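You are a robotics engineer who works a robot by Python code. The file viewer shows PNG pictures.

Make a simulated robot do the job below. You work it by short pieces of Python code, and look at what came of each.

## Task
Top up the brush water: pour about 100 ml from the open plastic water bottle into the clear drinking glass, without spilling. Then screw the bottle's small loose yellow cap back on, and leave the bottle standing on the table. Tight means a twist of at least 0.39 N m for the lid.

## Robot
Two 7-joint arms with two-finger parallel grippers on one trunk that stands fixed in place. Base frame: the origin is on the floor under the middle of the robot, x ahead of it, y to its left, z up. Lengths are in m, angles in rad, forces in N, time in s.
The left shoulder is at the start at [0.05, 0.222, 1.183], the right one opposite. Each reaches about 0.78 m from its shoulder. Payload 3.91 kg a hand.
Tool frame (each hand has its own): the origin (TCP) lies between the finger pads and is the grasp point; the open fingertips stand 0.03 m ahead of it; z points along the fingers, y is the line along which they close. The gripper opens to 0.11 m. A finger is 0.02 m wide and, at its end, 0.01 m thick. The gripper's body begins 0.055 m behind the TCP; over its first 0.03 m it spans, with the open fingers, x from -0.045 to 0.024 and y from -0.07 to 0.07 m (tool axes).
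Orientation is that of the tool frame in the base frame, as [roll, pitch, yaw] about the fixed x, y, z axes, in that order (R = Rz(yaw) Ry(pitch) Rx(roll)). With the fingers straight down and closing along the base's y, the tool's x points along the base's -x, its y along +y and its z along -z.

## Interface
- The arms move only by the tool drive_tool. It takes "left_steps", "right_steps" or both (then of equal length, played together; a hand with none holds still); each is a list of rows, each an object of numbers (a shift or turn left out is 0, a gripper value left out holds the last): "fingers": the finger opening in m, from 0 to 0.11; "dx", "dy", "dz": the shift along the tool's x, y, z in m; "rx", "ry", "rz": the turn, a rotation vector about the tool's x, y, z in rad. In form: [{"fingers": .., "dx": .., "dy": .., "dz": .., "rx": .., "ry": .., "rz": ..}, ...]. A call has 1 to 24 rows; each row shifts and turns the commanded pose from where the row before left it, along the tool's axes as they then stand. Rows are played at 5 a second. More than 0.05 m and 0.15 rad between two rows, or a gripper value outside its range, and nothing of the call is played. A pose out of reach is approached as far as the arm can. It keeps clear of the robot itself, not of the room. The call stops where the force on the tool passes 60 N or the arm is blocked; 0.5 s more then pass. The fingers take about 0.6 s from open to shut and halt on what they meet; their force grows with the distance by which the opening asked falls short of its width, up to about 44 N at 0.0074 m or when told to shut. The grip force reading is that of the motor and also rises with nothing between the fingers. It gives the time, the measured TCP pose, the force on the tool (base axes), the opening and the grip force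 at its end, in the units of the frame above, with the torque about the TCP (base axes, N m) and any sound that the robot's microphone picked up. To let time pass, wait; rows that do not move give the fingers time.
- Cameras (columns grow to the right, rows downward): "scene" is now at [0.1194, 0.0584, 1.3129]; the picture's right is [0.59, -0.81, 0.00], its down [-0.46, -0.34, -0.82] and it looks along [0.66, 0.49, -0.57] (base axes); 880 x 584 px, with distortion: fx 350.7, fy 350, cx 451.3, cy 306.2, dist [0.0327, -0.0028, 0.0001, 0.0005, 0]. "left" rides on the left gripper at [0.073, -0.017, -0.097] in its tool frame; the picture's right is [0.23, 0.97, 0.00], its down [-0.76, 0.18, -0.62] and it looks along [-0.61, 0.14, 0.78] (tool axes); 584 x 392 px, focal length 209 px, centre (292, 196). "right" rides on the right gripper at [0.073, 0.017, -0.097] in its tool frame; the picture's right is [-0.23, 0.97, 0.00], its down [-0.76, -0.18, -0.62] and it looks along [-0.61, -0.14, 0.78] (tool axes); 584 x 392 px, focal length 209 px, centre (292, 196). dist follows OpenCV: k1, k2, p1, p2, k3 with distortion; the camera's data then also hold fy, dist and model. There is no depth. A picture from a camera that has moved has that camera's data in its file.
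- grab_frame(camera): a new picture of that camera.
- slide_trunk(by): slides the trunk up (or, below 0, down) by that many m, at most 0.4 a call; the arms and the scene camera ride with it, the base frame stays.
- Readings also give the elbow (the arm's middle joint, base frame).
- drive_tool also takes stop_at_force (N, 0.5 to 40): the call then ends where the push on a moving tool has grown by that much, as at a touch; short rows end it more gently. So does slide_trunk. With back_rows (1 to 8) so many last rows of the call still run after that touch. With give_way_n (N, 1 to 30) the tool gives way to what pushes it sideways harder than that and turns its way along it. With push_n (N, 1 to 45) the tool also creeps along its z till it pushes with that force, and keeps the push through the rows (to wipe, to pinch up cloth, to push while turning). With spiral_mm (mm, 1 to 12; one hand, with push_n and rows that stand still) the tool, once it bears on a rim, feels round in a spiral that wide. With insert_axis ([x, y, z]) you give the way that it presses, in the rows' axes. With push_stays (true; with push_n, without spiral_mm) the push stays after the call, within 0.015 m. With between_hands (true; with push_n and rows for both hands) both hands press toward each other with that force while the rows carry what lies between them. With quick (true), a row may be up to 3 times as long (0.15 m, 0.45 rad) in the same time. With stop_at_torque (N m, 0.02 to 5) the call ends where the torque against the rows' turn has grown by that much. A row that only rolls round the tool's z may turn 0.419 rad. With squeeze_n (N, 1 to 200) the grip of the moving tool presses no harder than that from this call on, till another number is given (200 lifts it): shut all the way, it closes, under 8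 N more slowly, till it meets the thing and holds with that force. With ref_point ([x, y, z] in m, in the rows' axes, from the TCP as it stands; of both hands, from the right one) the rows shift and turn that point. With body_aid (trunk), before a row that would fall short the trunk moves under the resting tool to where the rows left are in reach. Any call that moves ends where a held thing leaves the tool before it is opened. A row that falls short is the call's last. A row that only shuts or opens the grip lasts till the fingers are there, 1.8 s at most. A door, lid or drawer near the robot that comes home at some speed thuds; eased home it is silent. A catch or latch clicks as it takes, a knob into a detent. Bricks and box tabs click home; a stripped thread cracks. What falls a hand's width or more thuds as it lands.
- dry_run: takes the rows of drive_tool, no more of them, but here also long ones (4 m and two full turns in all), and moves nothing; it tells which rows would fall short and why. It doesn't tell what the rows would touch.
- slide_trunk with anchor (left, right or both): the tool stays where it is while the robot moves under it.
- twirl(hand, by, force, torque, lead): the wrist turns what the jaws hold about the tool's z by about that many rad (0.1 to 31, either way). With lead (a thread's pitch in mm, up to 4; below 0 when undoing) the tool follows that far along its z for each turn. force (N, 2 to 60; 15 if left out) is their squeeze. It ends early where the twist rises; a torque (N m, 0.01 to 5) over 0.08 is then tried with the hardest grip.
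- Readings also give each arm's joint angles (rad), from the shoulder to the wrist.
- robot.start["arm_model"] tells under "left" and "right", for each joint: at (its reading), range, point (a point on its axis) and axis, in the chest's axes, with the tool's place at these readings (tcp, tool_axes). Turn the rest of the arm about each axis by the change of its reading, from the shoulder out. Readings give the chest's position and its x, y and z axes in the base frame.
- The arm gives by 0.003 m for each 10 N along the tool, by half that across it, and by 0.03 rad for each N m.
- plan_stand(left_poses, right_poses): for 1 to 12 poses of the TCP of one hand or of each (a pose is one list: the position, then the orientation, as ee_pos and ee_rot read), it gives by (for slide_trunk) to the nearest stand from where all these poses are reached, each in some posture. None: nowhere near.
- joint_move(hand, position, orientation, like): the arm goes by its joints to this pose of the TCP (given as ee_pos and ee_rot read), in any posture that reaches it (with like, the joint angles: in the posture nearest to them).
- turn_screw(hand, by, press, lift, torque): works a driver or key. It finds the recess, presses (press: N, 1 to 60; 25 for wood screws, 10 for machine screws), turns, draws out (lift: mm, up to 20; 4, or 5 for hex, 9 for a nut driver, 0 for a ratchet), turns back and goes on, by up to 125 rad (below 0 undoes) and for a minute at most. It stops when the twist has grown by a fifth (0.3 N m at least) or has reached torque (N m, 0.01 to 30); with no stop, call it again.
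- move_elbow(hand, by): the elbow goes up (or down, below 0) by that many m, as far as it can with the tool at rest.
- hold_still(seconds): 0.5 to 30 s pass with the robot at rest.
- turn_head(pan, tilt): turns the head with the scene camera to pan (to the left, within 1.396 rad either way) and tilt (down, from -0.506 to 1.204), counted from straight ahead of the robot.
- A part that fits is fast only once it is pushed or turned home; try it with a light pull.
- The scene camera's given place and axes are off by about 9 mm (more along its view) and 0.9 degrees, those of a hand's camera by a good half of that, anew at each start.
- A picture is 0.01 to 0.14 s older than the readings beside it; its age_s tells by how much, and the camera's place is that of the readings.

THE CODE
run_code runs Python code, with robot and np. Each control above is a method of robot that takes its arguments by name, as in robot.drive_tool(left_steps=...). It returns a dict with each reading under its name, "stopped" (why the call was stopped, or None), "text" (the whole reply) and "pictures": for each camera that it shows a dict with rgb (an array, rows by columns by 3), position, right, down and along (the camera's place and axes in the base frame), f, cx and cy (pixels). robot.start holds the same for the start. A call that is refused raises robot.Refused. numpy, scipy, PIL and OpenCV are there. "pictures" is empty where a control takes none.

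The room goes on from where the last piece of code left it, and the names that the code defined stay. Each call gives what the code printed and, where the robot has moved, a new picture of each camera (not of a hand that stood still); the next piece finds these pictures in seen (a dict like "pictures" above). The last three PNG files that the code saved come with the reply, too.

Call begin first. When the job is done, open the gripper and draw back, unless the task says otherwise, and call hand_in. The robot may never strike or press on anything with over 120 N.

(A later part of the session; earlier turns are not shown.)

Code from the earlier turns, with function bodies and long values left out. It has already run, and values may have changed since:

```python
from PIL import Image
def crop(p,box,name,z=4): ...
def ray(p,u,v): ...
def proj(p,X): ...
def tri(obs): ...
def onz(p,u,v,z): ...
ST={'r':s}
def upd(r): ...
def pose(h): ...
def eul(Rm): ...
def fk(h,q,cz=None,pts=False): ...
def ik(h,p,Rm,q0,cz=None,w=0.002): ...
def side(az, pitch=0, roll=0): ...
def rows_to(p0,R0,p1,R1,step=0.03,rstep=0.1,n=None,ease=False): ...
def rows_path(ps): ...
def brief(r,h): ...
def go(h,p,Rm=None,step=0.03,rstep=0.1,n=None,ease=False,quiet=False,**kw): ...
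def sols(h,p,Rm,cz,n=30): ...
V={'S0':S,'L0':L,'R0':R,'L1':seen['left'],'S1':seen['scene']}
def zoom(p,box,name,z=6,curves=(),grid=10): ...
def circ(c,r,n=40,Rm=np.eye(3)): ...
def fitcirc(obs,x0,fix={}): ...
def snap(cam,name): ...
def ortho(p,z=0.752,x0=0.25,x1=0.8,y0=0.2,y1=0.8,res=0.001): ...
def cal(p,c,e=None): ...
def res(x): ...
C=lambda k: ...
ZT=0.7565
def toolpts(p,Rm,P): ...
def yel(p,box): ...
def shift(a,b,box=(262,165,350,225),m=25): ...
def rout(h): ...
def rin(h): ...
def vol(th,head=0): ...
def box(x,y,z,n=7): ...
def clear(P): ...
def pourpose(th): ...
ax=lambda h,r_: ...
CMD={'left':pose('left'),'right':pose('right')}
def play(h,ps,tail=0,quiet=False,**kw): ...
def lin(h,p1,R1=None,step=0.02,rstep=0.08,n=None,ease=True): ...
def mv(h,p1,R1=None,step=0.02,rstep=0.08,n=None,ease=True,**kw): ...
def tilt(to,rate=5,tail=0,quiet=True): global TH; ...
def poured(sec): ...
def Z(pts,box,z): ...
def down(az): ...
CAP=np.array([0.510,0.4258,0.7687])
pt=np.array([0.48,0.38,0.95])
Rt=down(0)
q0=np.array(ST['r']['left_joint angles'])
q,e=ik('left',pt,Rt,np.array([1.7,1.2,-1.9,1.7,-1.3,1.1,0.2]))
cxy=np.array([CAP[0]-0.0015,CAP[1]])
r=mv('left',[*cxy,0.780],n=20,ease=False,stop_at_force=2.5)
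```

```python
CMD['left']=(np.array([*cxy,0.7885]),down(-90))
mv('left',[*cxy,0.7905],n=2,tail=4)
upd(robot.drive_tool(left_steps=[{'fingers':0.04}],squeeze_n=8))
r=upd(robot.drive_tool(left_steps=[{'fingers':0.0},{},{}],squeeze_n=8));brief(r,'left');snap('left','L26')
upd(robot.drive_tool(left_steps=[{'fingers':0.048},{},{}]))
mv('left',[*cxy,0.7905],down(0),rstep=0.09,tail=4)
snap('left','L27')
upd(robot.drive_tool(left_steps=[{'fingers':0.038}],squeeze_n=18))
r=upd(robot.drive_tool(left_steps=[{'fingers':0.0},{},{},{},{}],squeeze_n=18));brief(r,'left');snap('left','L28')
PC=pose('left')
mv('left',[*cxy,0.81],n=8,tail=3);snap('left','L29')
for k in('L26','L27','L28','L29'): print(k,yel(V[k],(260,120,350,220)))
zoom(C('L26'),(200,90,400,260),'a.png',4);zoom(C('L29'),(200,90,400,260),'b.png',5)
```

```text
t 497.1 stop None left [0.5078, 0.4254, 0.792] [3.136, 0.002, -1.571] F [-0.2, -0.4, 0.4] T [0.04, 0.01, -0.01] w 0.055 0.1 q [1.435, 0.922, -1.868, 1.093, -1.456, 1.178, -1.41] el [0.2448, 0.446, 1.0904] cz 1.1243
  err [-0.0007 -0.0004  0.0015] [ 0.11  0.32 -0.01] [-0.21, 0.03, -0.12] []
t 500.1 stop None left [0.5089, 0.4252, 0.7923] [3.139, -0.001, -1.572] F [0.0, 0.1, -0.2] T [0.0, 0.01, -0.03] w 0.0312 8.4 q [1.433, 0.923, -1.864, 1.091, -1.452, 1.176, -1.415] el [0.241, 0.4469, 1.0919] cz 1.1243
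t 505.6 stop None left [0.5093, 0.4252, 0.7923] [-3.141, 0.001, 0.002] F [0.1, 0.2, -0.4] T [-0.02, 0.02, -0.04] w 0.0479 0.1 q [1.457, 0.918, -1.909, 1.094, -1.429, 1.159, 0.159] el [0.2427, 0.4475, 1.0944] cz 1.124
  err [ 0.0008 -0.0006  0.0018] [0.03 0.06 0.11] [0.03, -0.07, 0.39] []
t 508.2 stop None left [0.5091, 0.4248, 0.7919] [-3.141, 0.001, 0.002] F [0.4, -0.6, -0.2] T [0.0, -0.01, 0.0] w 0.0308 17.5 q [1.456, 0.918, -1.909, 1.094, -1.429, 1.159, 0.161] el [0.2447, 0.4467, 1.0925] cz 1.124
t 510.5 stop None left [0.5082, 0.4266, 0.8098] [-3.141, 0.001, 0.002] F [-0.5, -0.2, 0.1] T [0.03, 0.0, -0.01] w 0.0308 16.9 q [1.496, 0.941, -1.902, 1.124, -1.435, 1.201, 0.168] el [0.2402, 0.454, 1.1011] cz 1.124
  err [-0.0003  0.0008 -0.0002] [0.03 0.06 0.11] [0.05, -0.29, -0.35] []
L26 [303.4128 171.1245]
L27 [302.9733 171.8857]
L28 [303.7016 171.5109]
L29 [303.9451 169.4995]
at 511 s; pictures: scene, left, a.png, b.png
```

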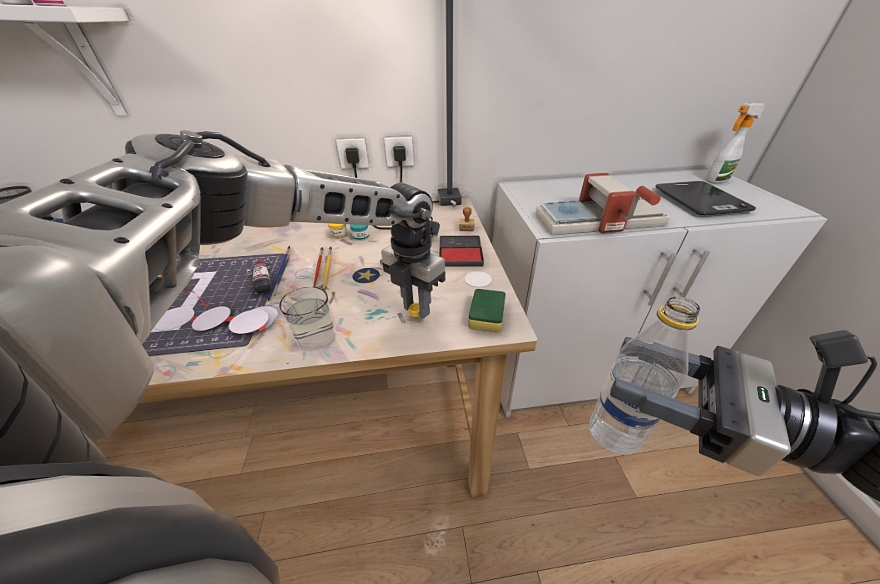

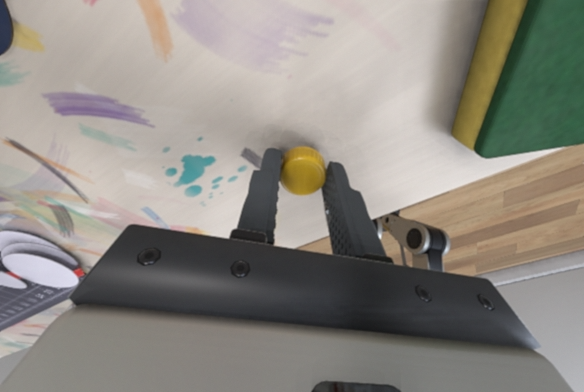

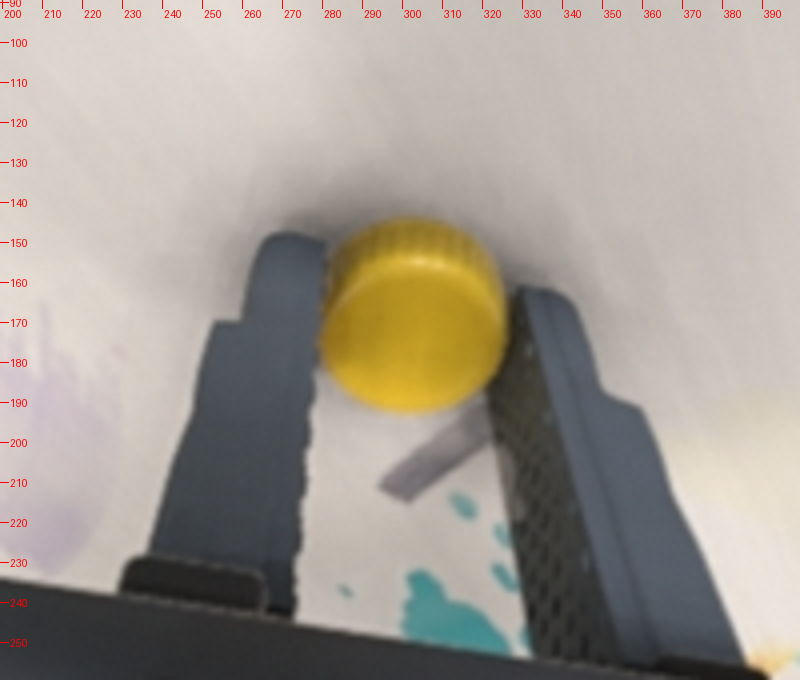

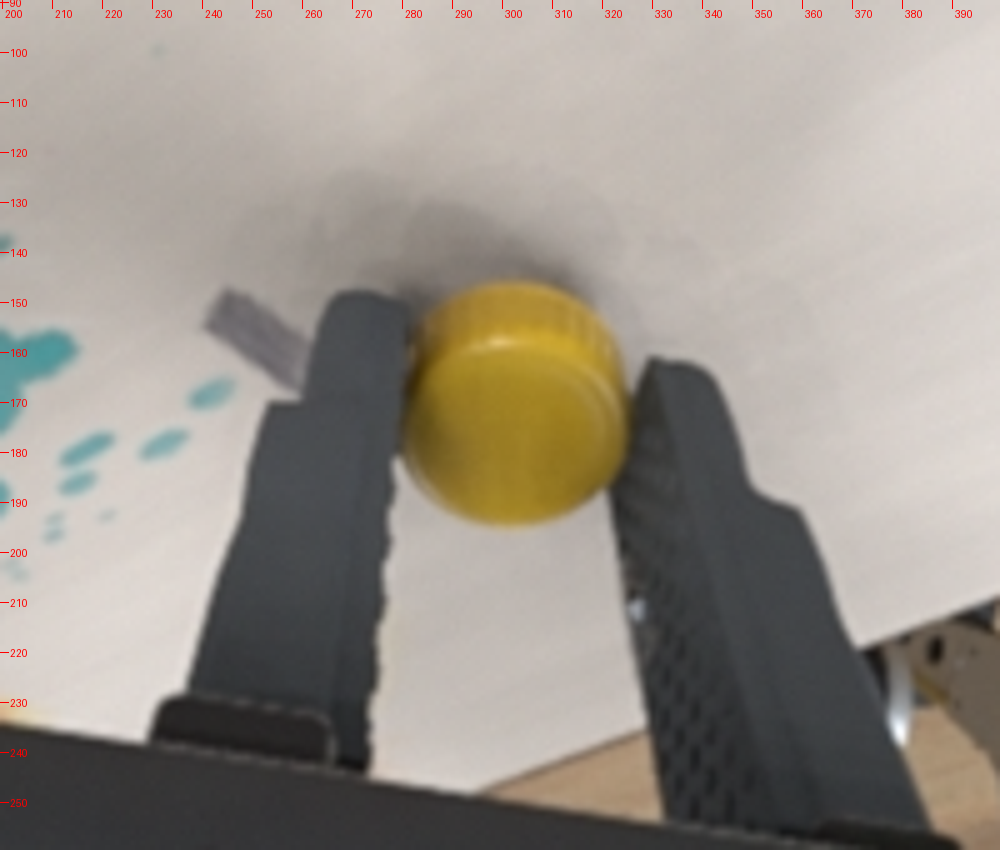

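```python
mv('left',[0.50,0.40,0.93],step=0.02)
upd(robot.turn_head(pan=0.05,tilt=0.75))
mv('right',[0.43,0.07,0.85],side(95),n=14,tail=3)
print(yel(snap('right','R30'),(200,0,320,60)))
pr_,Rr_=pose('right')
N0=pr_+np.array([0,0,0.0935])
tp=N0+[0,0,0.0335+0.04]
q=np.array(ST['r']['left_joint angles']);print(ik('left',tp,down(0),q))
mv('left',[0.47,0.25,tp[2]+0.01],n=10)
mv('left',tp,n=12,tail=4)
snap('left','L31');snap('scene','S31');snap('right','R31')
zoom(C('L31'),(220,80,380,230),'a.png',6,[circ(N0,.0125)])
uv=proj(C('S31'),N0)[0].astype(int)
zoom(C('S31'),(uv[0]-60,uv[1]-80,uv[0]+60,uv[1]+50),'b.png',7,[circ(N0,.0125)])
```

```text
t 512.3 stop None left [0.5004, 0.3993, 0.9314] [-3.141, 0.001, 0.002] F [-1.1, -0.1, -0.4] T [0.04, 0.0, -0.01] w 0.0308 17.3 q [1.738, 1.023, -1.833, 1.342, -1.457, 1.475, 0.305] el [0.2184, 0.4685, 1.1472] cz 1.124
  err [ 0.0004 -0.0007  0.0014] [0.03 0.06 0.11] None []
t 517.2 stop None right [0.4284, 0.0703, 0.8483] [-0.889, -1.567, -0.597] F [-0.4, 0.3, -3.8] T [0.01, -0.01, -0.01] w 0.059 27.6 q [0.77, 0.394, -1.248, 1.297, -0.483, 0.82, -1.874] el [0.2518, -0.3188, 0.9253] cz 1.124
  err [-0.0016  0.0003 -0.0017] [ 0.12  0.18 -0.14] [0.16, -0.07, -3.32] []
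[255.3416  14.1599]
(array([ 1.9149,  0.4508, -1.7375,  1.7036, -1.2661,  1.5193,  1.219 ]), np.float64(2.9356019381119134e-05))
t 519.7 stop None left [0.4704, 0.2489, 1.0259] [-3.141, 0.001, 0.002] F [0.2, 0.0, 0.1] T [0.05, 0.03, -0.05] w 0.0308 16.8 q [1.92, 0.853, -1.768, 1.632, -1.339, 1.627, 0.764] el [0.246, 0.4344, 1.1942] cz 1.1276
  err [ 0.0004 -0.0011  0.0006] [0.03 0.06 0.11] None []
t 522.9 stop None left [0.4291, 0.0695, 1.014] [-3.141, 0.001, 0.002] F [-0.1, -0.1, -1.3] T [0.0, 0.02, 0.01] w 0.0308 17.2 q [1.895, 0.449, -1.717, 1.698, -1.279, 1.532, 1.223] el [0.3121, 0.3362, 1.2092] cz 1.1246
  err [ 0.0007 -0.0008 -0.0013] [0.03 0.06 0.11] [-0.17, -0.01, 0.27] []
at 523 s; pictures: scene, right, left, a.png, b.png
```

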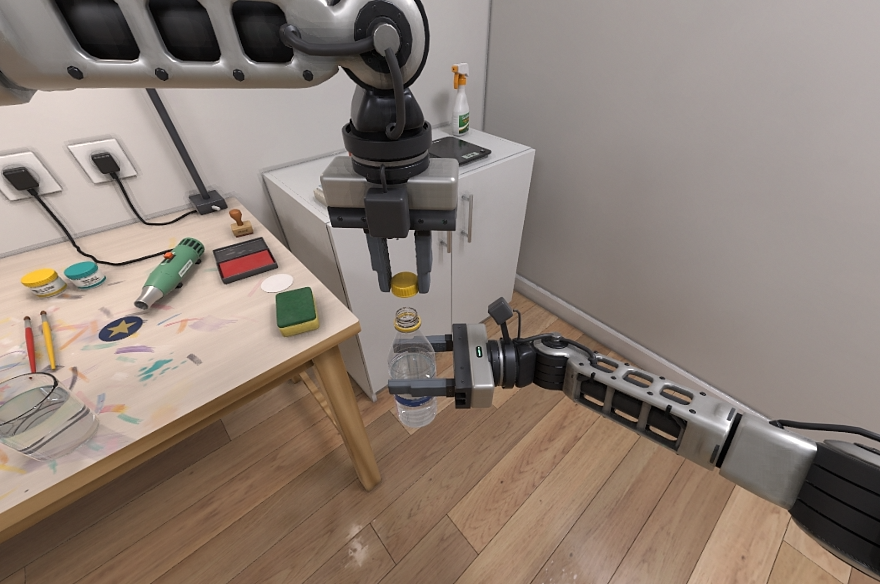

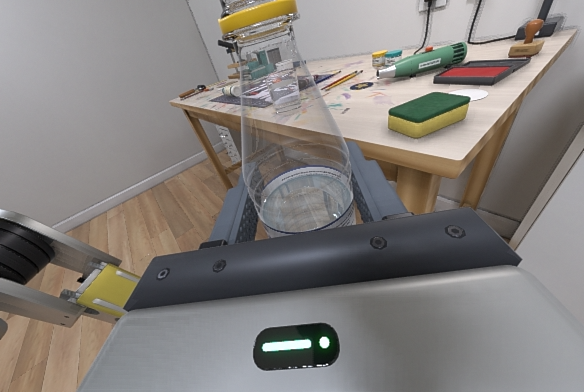

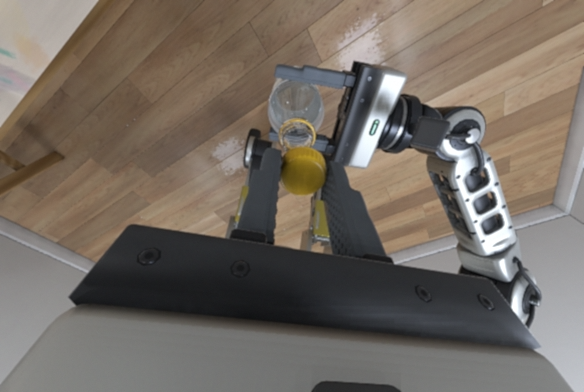

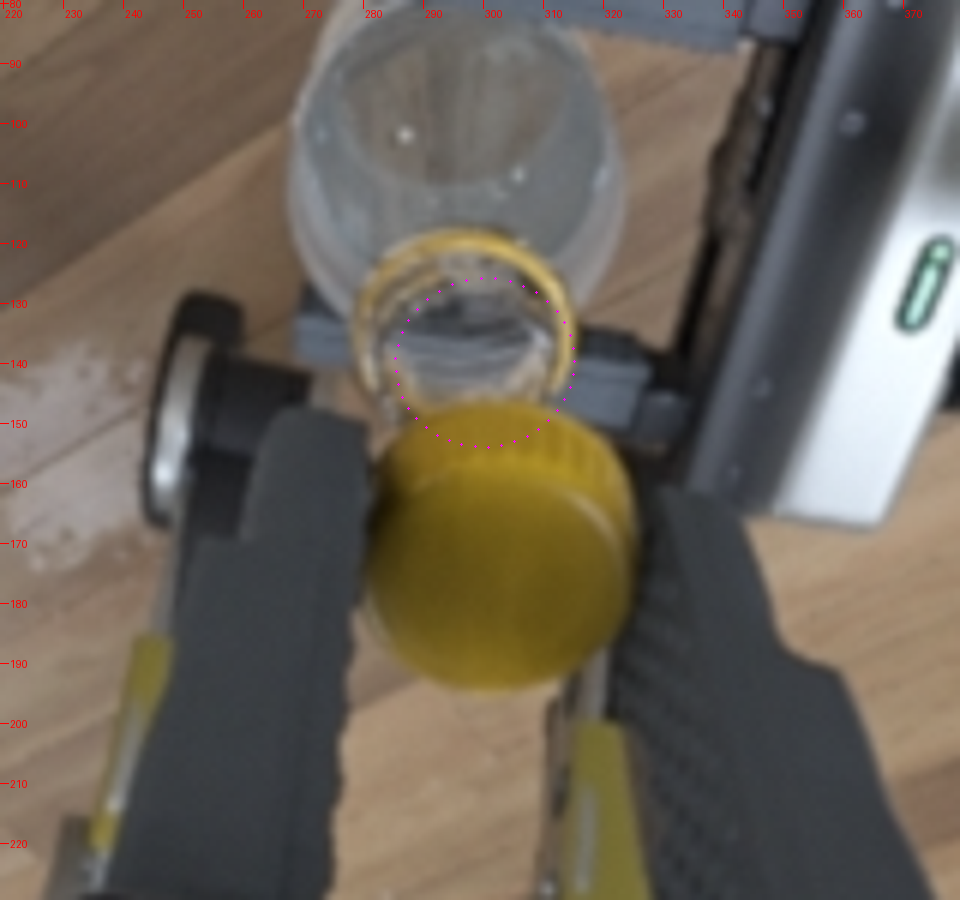

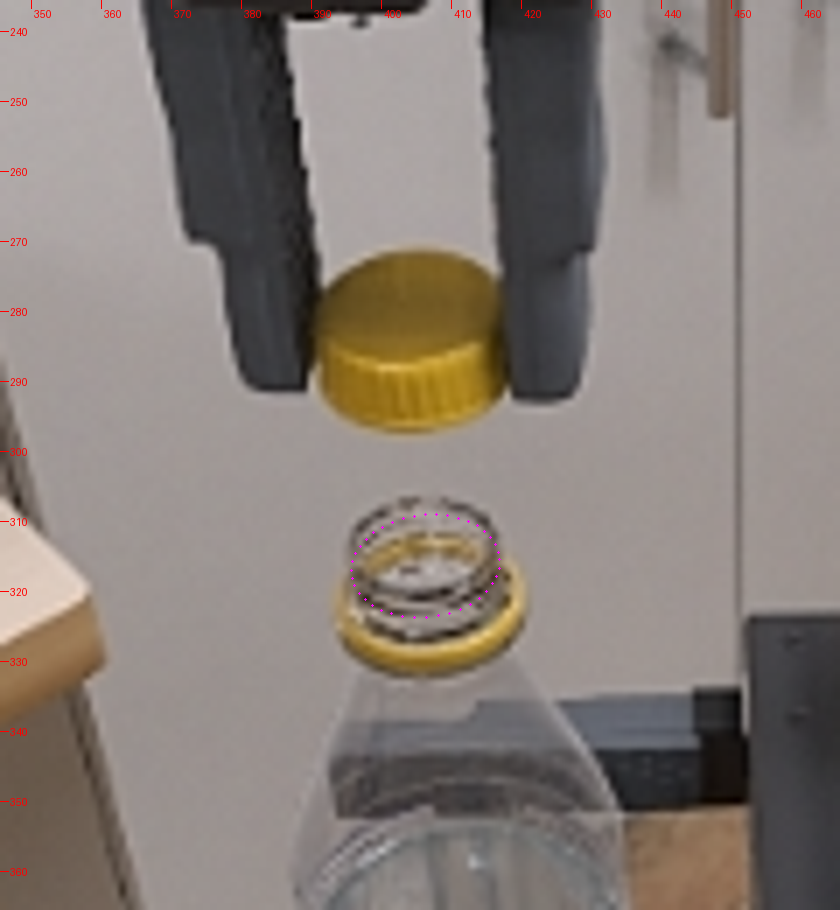

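```python
tp=tp+[0,0.002,0.005]
VW=[]
for az in(-90,-175,-90,0,88):
    mv('left',tp,down(az),rstep=0.1,tail=5,quiet=True);k='LA%d_%d'%(az,len(VW));snap('left',k);snap('scene','S'+k[1:]);VW.append((k,az));print(az,pose('left')[0]-tp,pose('right')[0],ST['r']['left_joint angles'])
ims=[]
for k,az in VW:
    im=Image.fromarray(V[k]['rgb']).crop((265,105,335,175)).resize((560,560),Image.BICUBIC);ims.append(np.array(im))
Image.fromarray(np.vstack([np.hstack(ims[:3]),np.hstack(ims[3:]+[ims[0]*0])])).save('a.png')
```

```text
-90 [ 0.0003  0.0008 -0.0007] [0.4284 0.0703 0.8484] [1.817, 0.463, -1.593, 1.702, -1.34, 1.63, -0.328]
-175 [ 0.0008  0.0004 -0.0003] [0.4284 0.0703 0.8484] [1.744, 0.461, -1.501, 1.7, -1.396, 1.696, -1.801]
-90 [-0.0013 -0.0001 -0.0003] [0.4284 0.0702 0.8483] [1.815, 0.466, -1.6, 1.71, -1.347, 1.62, -0.326]
0 [ 0.0014 -0.0002  0.0016] [0.4284 0.0703 0.8484] [1.909, 0.456, -1.712, 1.696, -1.265, 1.546, 1.216]
88 [ 0.0016 -0.0008 -0.0007] [0.4284 0.0703 0.8484] [2.03, 0.433, -1.866, 1.702, -1.168, 1.433, 2.716]
at 544 s; pictures: scene, left, a.png
```

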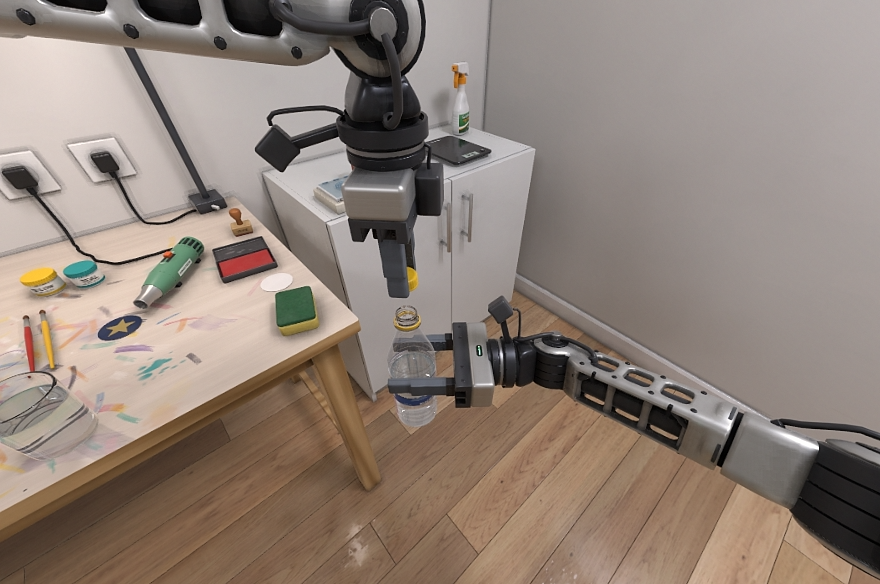

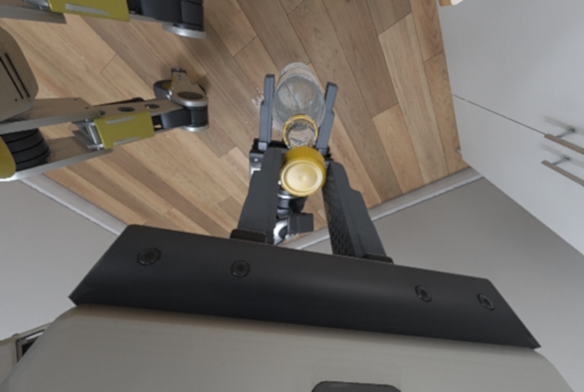

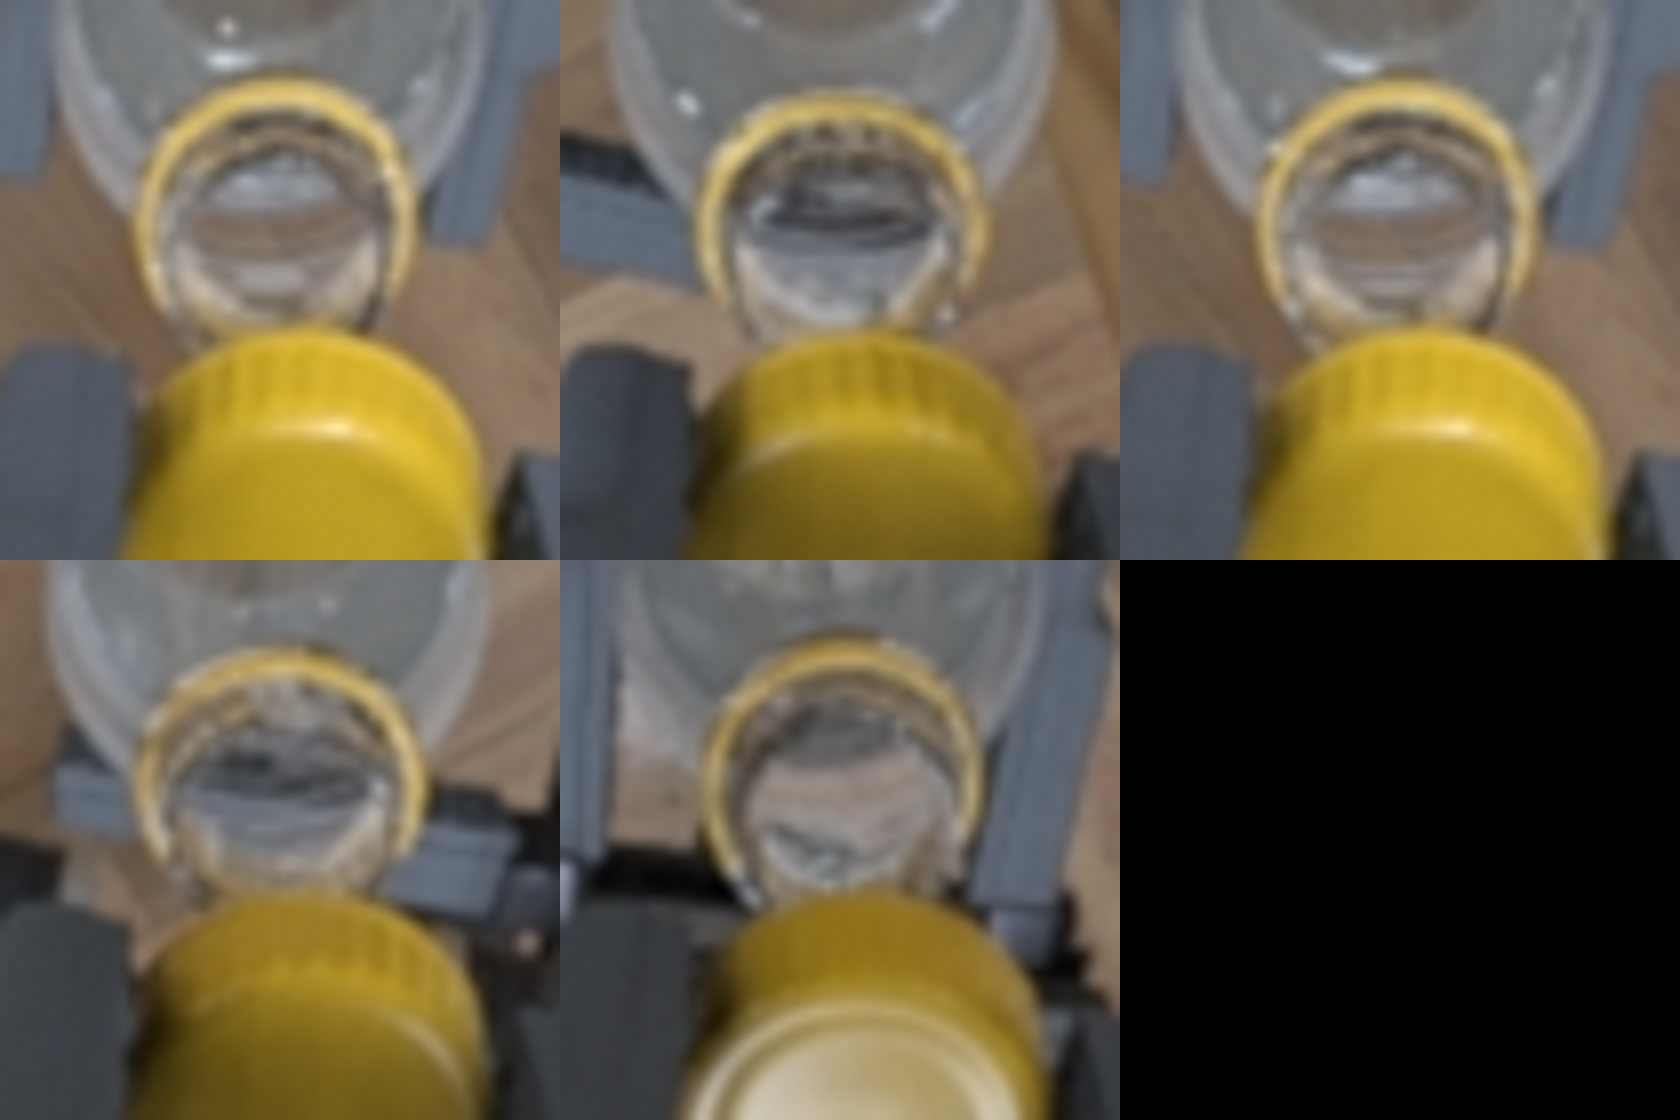

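```python
axy=tp[:2]+[0.0003,0]
mv('left',[*axy,0.985],step=0.008,tail=4);snap('scene','S32')
r=mv('left',[*axy,0.960],n=24,ease=False,stop_at_force=3)
r=upd(robot.hold_still(seconds=2));print(r['left_mean force'],r['right_mean force'],r['left_ee_pos'],r['right_ee_pos'])
snap('scene','S33');snap('left','L33');snap('right','R33')
zoom(C('S32'),(uv[0]-45,uv[1]-50,uv[0]+45,uv[1]+40),'a.png',8)
zoom(C('S33'),(uv[0]-45,uv[1]-50,uv[0]+45,uv[1]+40),'b.png',8)
zoom(C('R33'),(190,0,340,70),'c.png',6)
```

```text
t 545.9 stop None left [0.4279, 0.0719, 0.9855] [3.141, 0.003, 1.538] F [0.6, 0.3, -0.1] T [-0.01, 0.02, 0.02] w 0.0308 16.8 q [1.974, 0.433, -1.902, 1.73, -1.227, 1.368, 2.737] el [0.3084, 0.3289, 1.2266] cz 1.1235
  err [-0.0008 -0.0004  0.0005] [-0.17 -0.03  0.12] [-0.02, 0.09, 0.02] []
STOPPED stopped in row 19 (left hand): the force on the tool changed by as much as was asked; the commanded pose now lies on the row's line, as far along as the tool got
t 550.1 stop stopped in row 19 (left hand): the force on the tool changed by as much as was asked; the commanded pose now lies on the row's line, as far along as the tool got left [0.429, 0.0715, 0.9702] [-3.136, 0.002, 1.537] F [-0.2, 0.0, 1.2] T [0.02, 0.11, 0.02] w 0.0308 16.6 q [1.946, 0.429, -1.918, 1.735, -1.251, 1.344, 2.745] el [0.3122, 0.3281, 1.2179] cz 1.1236
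  err [ 0.0003 -0.0008  0.0102] [-0.1   0.32  0.06] None []
[0.41, -0.25, -0.02] [-0.15, 0.44, -3.42] [0.4288, 0.0715, 0.97] [0.4271, 0.0707, 0.8492]
at 552 s; pictures: scene, right, left, a.png, b.png, c.png
```

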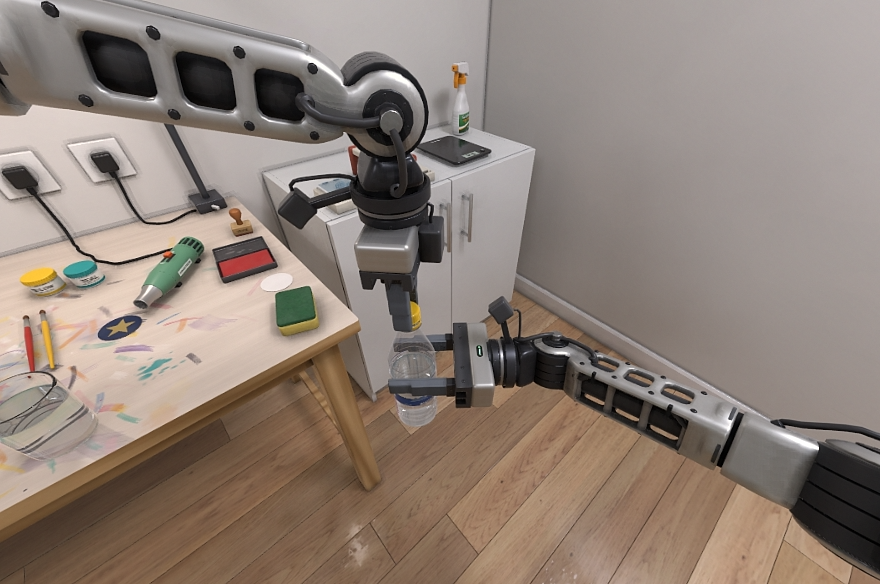

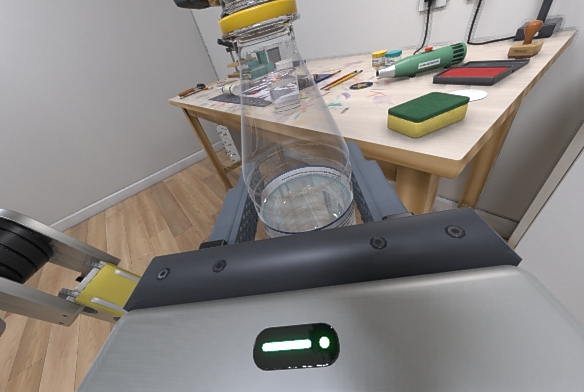

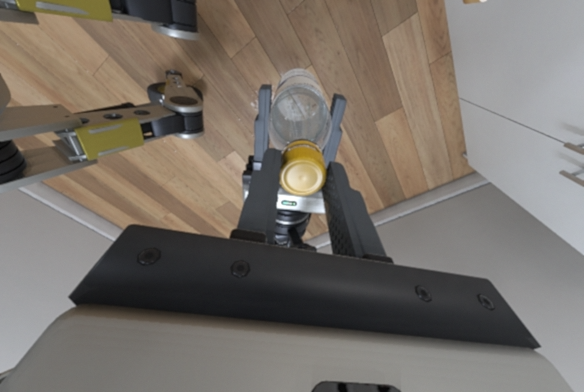

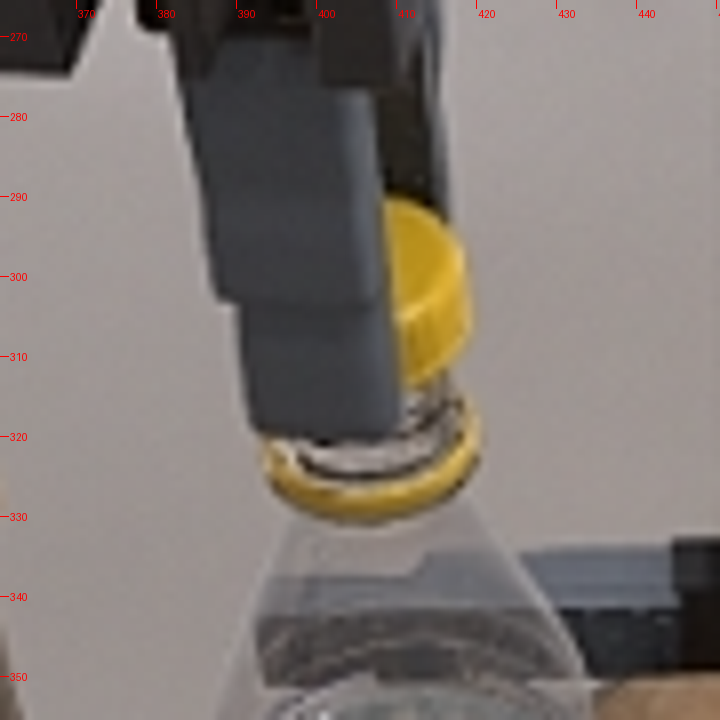

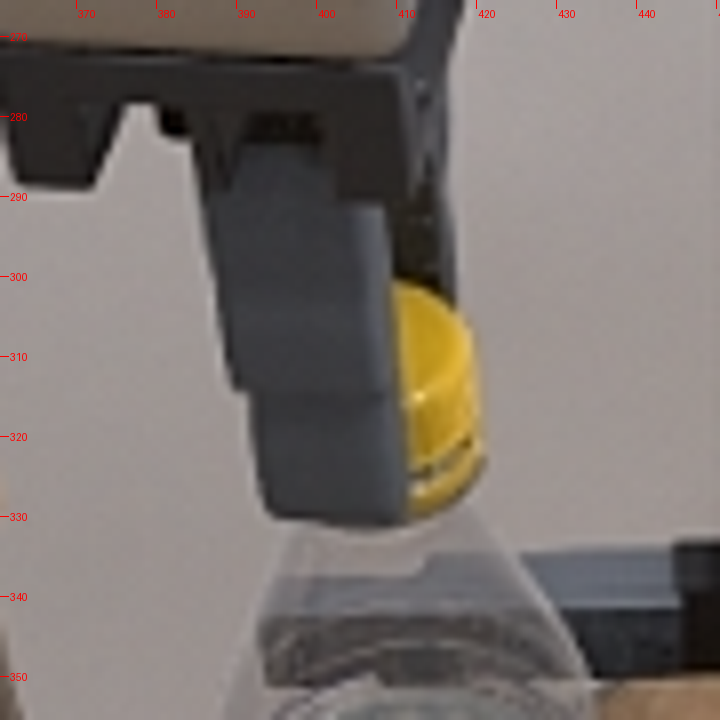

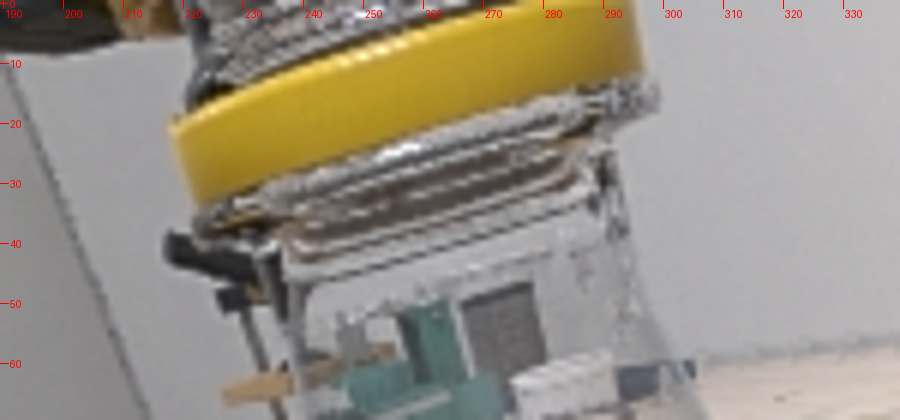

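```python
def tq(r): print('t',r['t'],r['stopped'],'z',r['left_ee_pos'],r['left_ee_rot'],'q7',r['left_joint angles'][6],'F',r['left_wrist_force'],'T',r['left_wrist_torque'],'| R',r['right_ee_pos'],r['right_wrist_force'],r['right_wrist_torque'],r['left_grip_width'],[l for l in r['text'].split('\n') if 'sound' in l or 'heard' in l])
r=upd(robot.drive_tool(left_steps=[{'fingers':0.0},{},{},{},{}],squeeze_n=28,push_n=4));tq(r)
r=upd(robot.drive_tool(left_steps=[{'rz':0.1}]*16,push_n=4,stop_at_torque=0.15));tq(r);print(r['text'])
snap('scene','S34');snap('right','R34')
zoom(C('S34'),(uv[0]-45,uv[1]-50,uv[0]+45,uv[1]+40),'b.png',8)
zoom(C('R34'),(190,0,340,70),'c.png',6)
```

```text
t 553.6 None z [0.4282, 0.0727, 0.9689] [3.141, 0.001, 1.538] q7 2.751 F [-1.1, -0.4, 4.1] T [0.06, 0.23, -0.02] | R [0.4289, 0.0696, 0.8489] [-0.3, 0.2, -7.1] [-0.03, -0.27, -0.01] 0.0307 []
t 557.3 None z [0.4301, 0.0706, 0.9682] [-3.137, -0.003, -0.065] q7 1.178 F [0.0, -2.2, 2.2] T [0.07, 0.11, 0.04] | R [0.4291, 0.0695, 0.8491] [-0.1, 1.2, -7.1] [-0.14, -0.11, -0.02] 0.0307 []
t: 557.3
left_ee_pos: [0.4301, 0.0706, 0.9682]
left_ee_rot: [-3.137, -0.003, -0.065]
left_wrist_force: [0.0, -2.2, 2.2]
left_wrist_torque: [0.07, 0.11, 0.04]
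left_grip_width: 0.0307
left_grip_force: 26.0
left_joint angles: [1.834, 0.454, -1.782, 1.735, -1.354, 1.445, 1.178]
left_elbow: [0.3181, 0.3347, 1.1892]
right_ee_pos: [0.4291, 0.0695, 0.8491]
right_ee_rot: [2.821, -1.567, 1.975]
right_wrist_force: [-0.1, 1.2, -7.1]
right_wrist_torque: [-0.14, -0.11, -0.02]
right_grip_width: 0.0589
right_grip_force: 27.4
right_joint angles: [0.77, 0.396, -1.25, 1.297, -0.487, 0.82, -1.876]
right_elbow: [0.2484, -0.32, 0.927]
left joints allow a turn about the tool's z of: [4.189, -2.269]
trunk travel left (down, up): [-0.365, 0.117]
chest position: [0.0002, -0.0001, 1.1236]
chest axes: [[1.0, 0.0, -0.0004], [0.0, 1.0, 0.0002], [0.0004, -0.0002, 1.0]]
head pan, tilt: [0.052, 0.752]
at 557 s; pictures: scene, right, left, b.png, c.png
```

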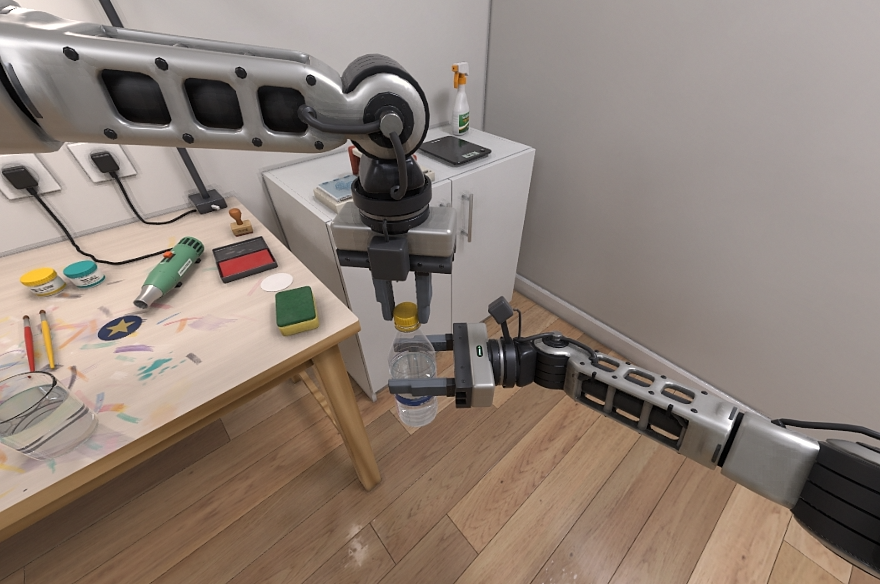

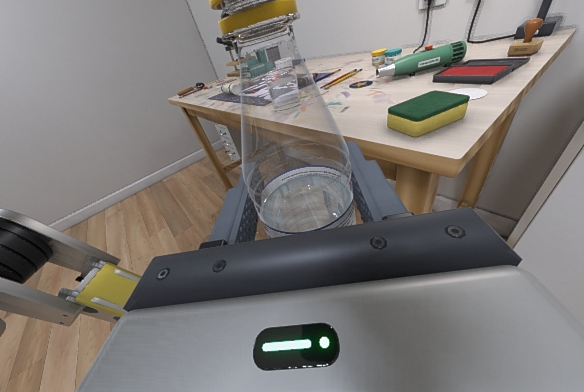

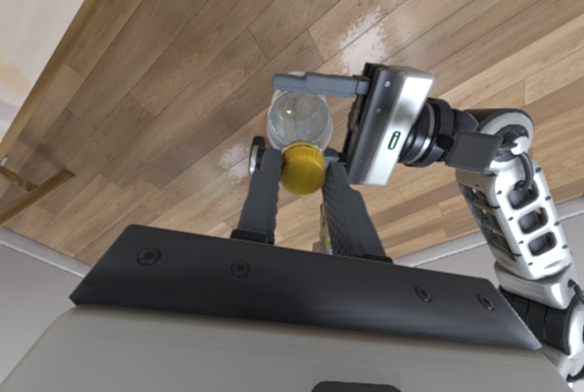

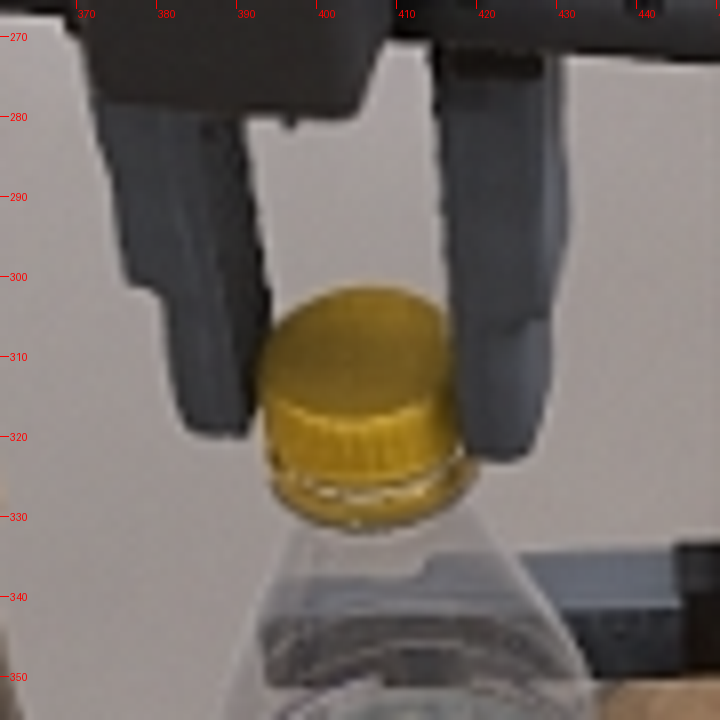

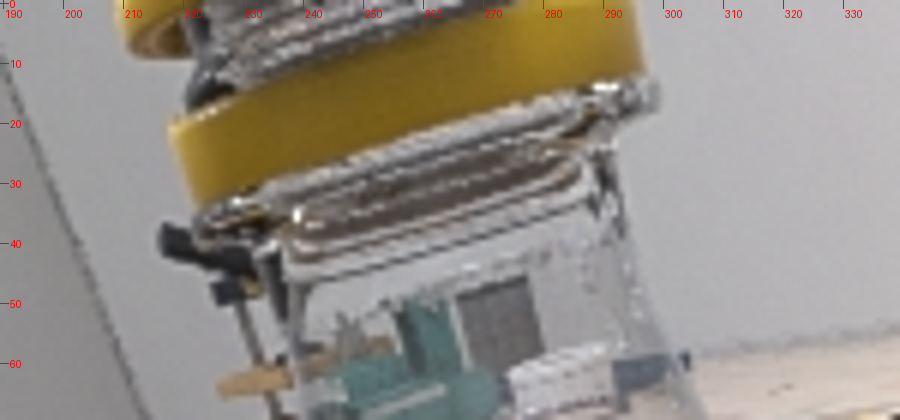

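```python
for i in range(2):
    r=upd(robot.drive_tool(left_steps=[{'rz':0.1}]*15,push_n=4,stop_at_torque=0.15));tq(r)
    snap('scene','S35');snap('right','R35%d'%i)
    if r['stopped']: break
zoom(C('S35'),(uv[0]-45,uv[1]-50,uv[0]+45,uv[1]+40),'b.png',8)
zoom(C('R350'),(190,0,340,70),'a.png',6)
zoom(C('R35%d'%i),(190,0,340,70),'c.png',6)
```

```text
t 560.8 None z [0.4285, 0.0713, 0.9676] [-3.14, -0.001, -1.558] q7 -0.304 F [-0.2, -2.6, 4.0] T [-0.16, 0.08, 0.03] | R [0.4285, 0.0703, 0.8482] [0.8, 2.6, -7.7] [-0.09, -0.04, -0.08] 0.0307 []
t 564.0 stopped in row 14 (left hand): the torque grew by the amount asked; the commanded pose is now the measured one z [0.4285, 0.0714, 0.9674] [-3.141, 0.001, -2.827] q7 -1.562 F [1.6, 0.5, 2.1] T [0.03, 0.15, -0.28] | R [0.4284, 0.0693, 0.8482] [-0.6, 0.4, -5.0] [-0.07, -0.18, 0.3] 0.0307 []
at 564 s; pictures: scene, right, left, b.png, a.png, c.png
```

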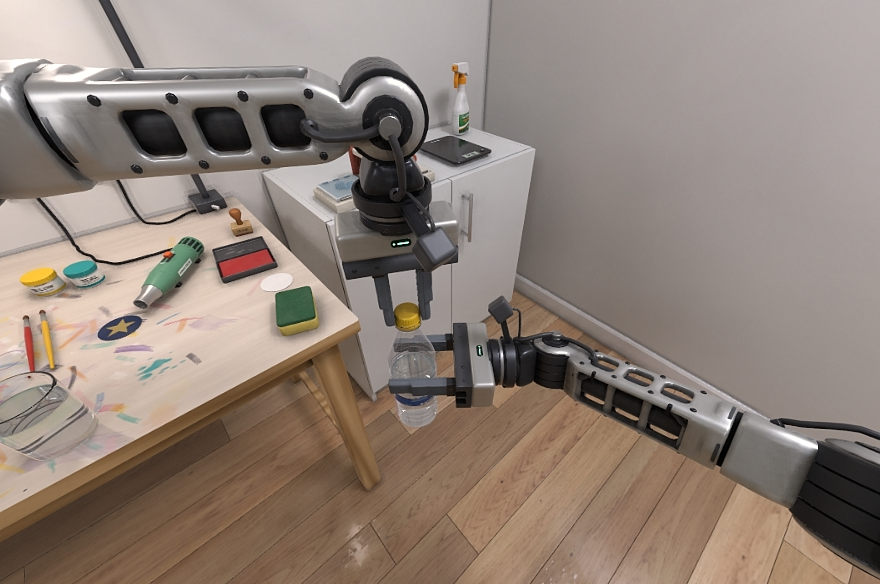

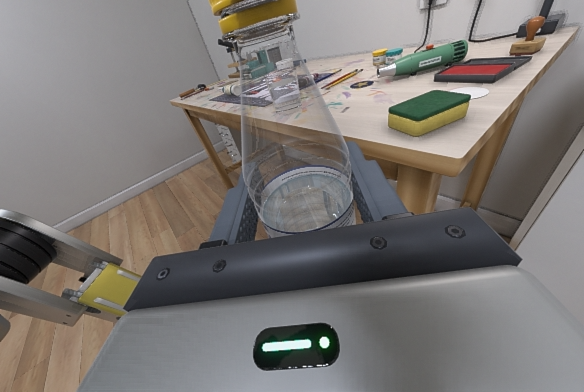

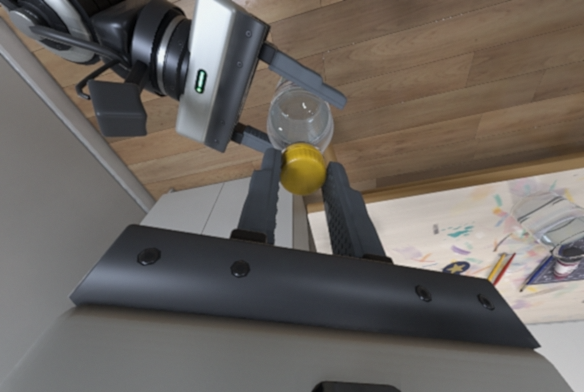

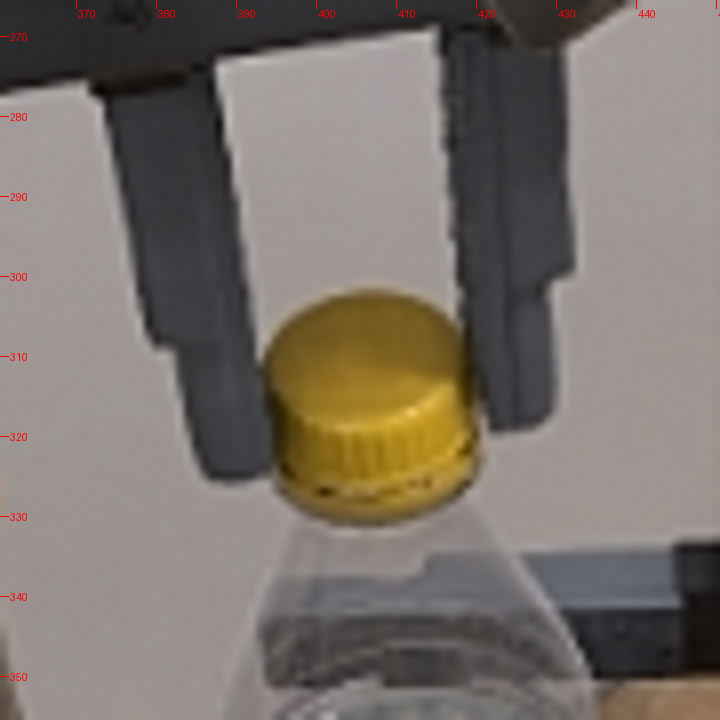

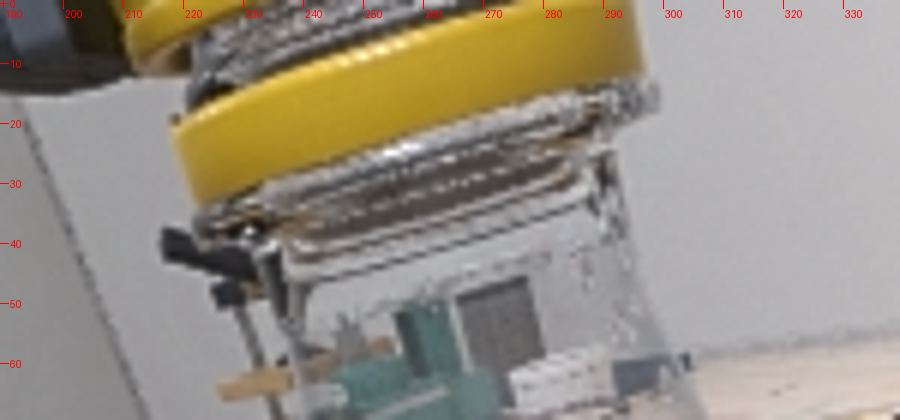

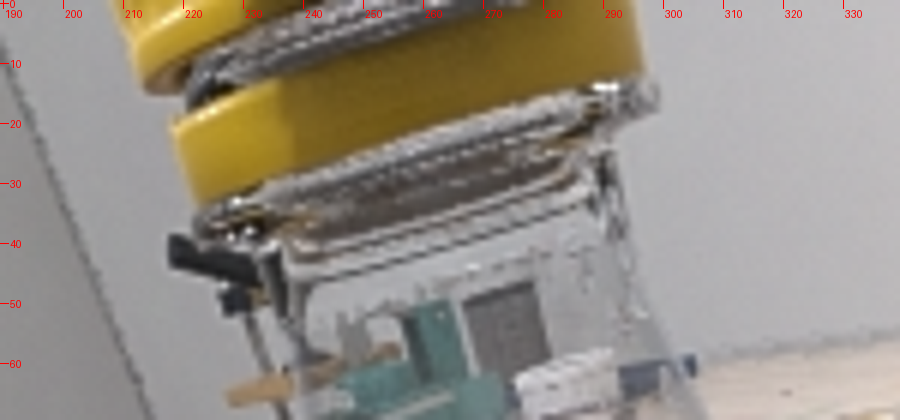

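```python
def meanT(n=4):
    a=[]
    for i in range(n):
        r=upd(robot.hold_still(seconds=0.5));a.append([r['left_wrist_torque'][2],r['right_wrist_torque'][2]])
    return np.mean(a,0)
r=upd(robot.drive_tool(left_steps=[{'rz':0.008},{'rz':0.008},{}]));tq(r)
r=upd(robot.drive_tool(left_steps=[{'fingers':0.0},{},{},{}],squeeze_n=200));tq(r);print(r['left_grip_force'])
snap('right','R36')
for i in range(14):
    r=upd(robot.drive_tool(left_steps=[{'rz':0.008},{'rz':0.007},{}]));T=meanT(2)
    print(i,r['stopped'],r['left_ee_rot'][2],r['left_joint angles'][6],T,r['left_wrist_force'],r['right_ee_rot'],[l for l in r['text'].split('\n') if 'sound' in l])
    if T[0]>0.5 or r['stopped']: break
snap('scene','S37');snap('right','R37');snap('left','L37')
zoom(C('R37'),(190,0,340,70),'a.png',6)
zoom(C('R36'),(220,140,380,245),'b.png',6);zoom(C('R37'),(220,140,380,245),'c.png',6)
```

```text
t 564.9 None z [0.429, 0.0715, 0.9675] [-3.138, -0.002, -2.832] q7 -1.574 F [0.8, -0.3, 1.0] T [-0.03, 0.05, -0.1] | R [0.4287, 0.0695, 0.8482] [-0.9, 0.3, -4.4] [0.05, -0.13, 0.12] 0.0307 []
t 565.7 None z [0.4288, 0.0716, 0.9671] [-3.136, -0.001, -2.834] q7 -1.574 F [0.6, 0.3, -0.5] T [-0.03, -0.02, -0.02] | R [0.4287, 0.0694, 0.8479] [-0.5, 1.4, -2.0] [0.01, -0.08, 0.06] 0.0304 []
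43.7
0 None -2.843 -1.585 [ 0.145 -0.165] [2.1, 0.7, 0.4] [-1.349, -1.565, -0.152] []
1 None -2.855 -1.59 [ 0.295 -0.29 ] [1.4, 0.3, 0.8] [-1.554, -1.569, 0.05] []
2 None -2.869 -1.604 [ 0.31 -0.32] [1.6, -0.4, -0.2] [-0.825, -1.565, -0.68] []
3 None -2.888 -1.63 [ 0.345 -0.39 ] [-0.3, -1.7, 0.7] [-1.564, -1.567, 0.062] []
4 None -2.906 -1.649 [ 0.425 -0.415] [-1.2, -0.1, -1.2] [-1.844, -1.566, 0.346] []
5 None -2.923 -1.663 [ 0.42  -0.455] [-1.6, -0.4, 0.0] [-0.838, -1.565, -0.657] []
6 None -2.94 -1.681 [ 0.46  -0.445] [-1.6, 1.2, -1.1] [-0.749, -1.564, -0.745] []
7 None -2.952 -1.688 [ 0.48 -0.46] [-0.7, -0.3, 0.0] [-0.181, -1.567, -1.315] []
8 None -2.968 -1.709 [ 0.45 -0.47] [-0.9, -0.5, -1.0] [-2.651, -1.569, 1.153] []
9 None -2.979 -1.721 [ 0.485 -0.505] [-2.0, -1.1, 0.2] [-1.011, -1.57, -0.482] []
10 None -2.998 -1.738 [ 0.505 -0.54 ] [-0.4, -1.5, 0.4] [0.97, -1.568, -2.464] []
at 586 s; pictures: scene, right, left, a.png, b.png, c.png
```

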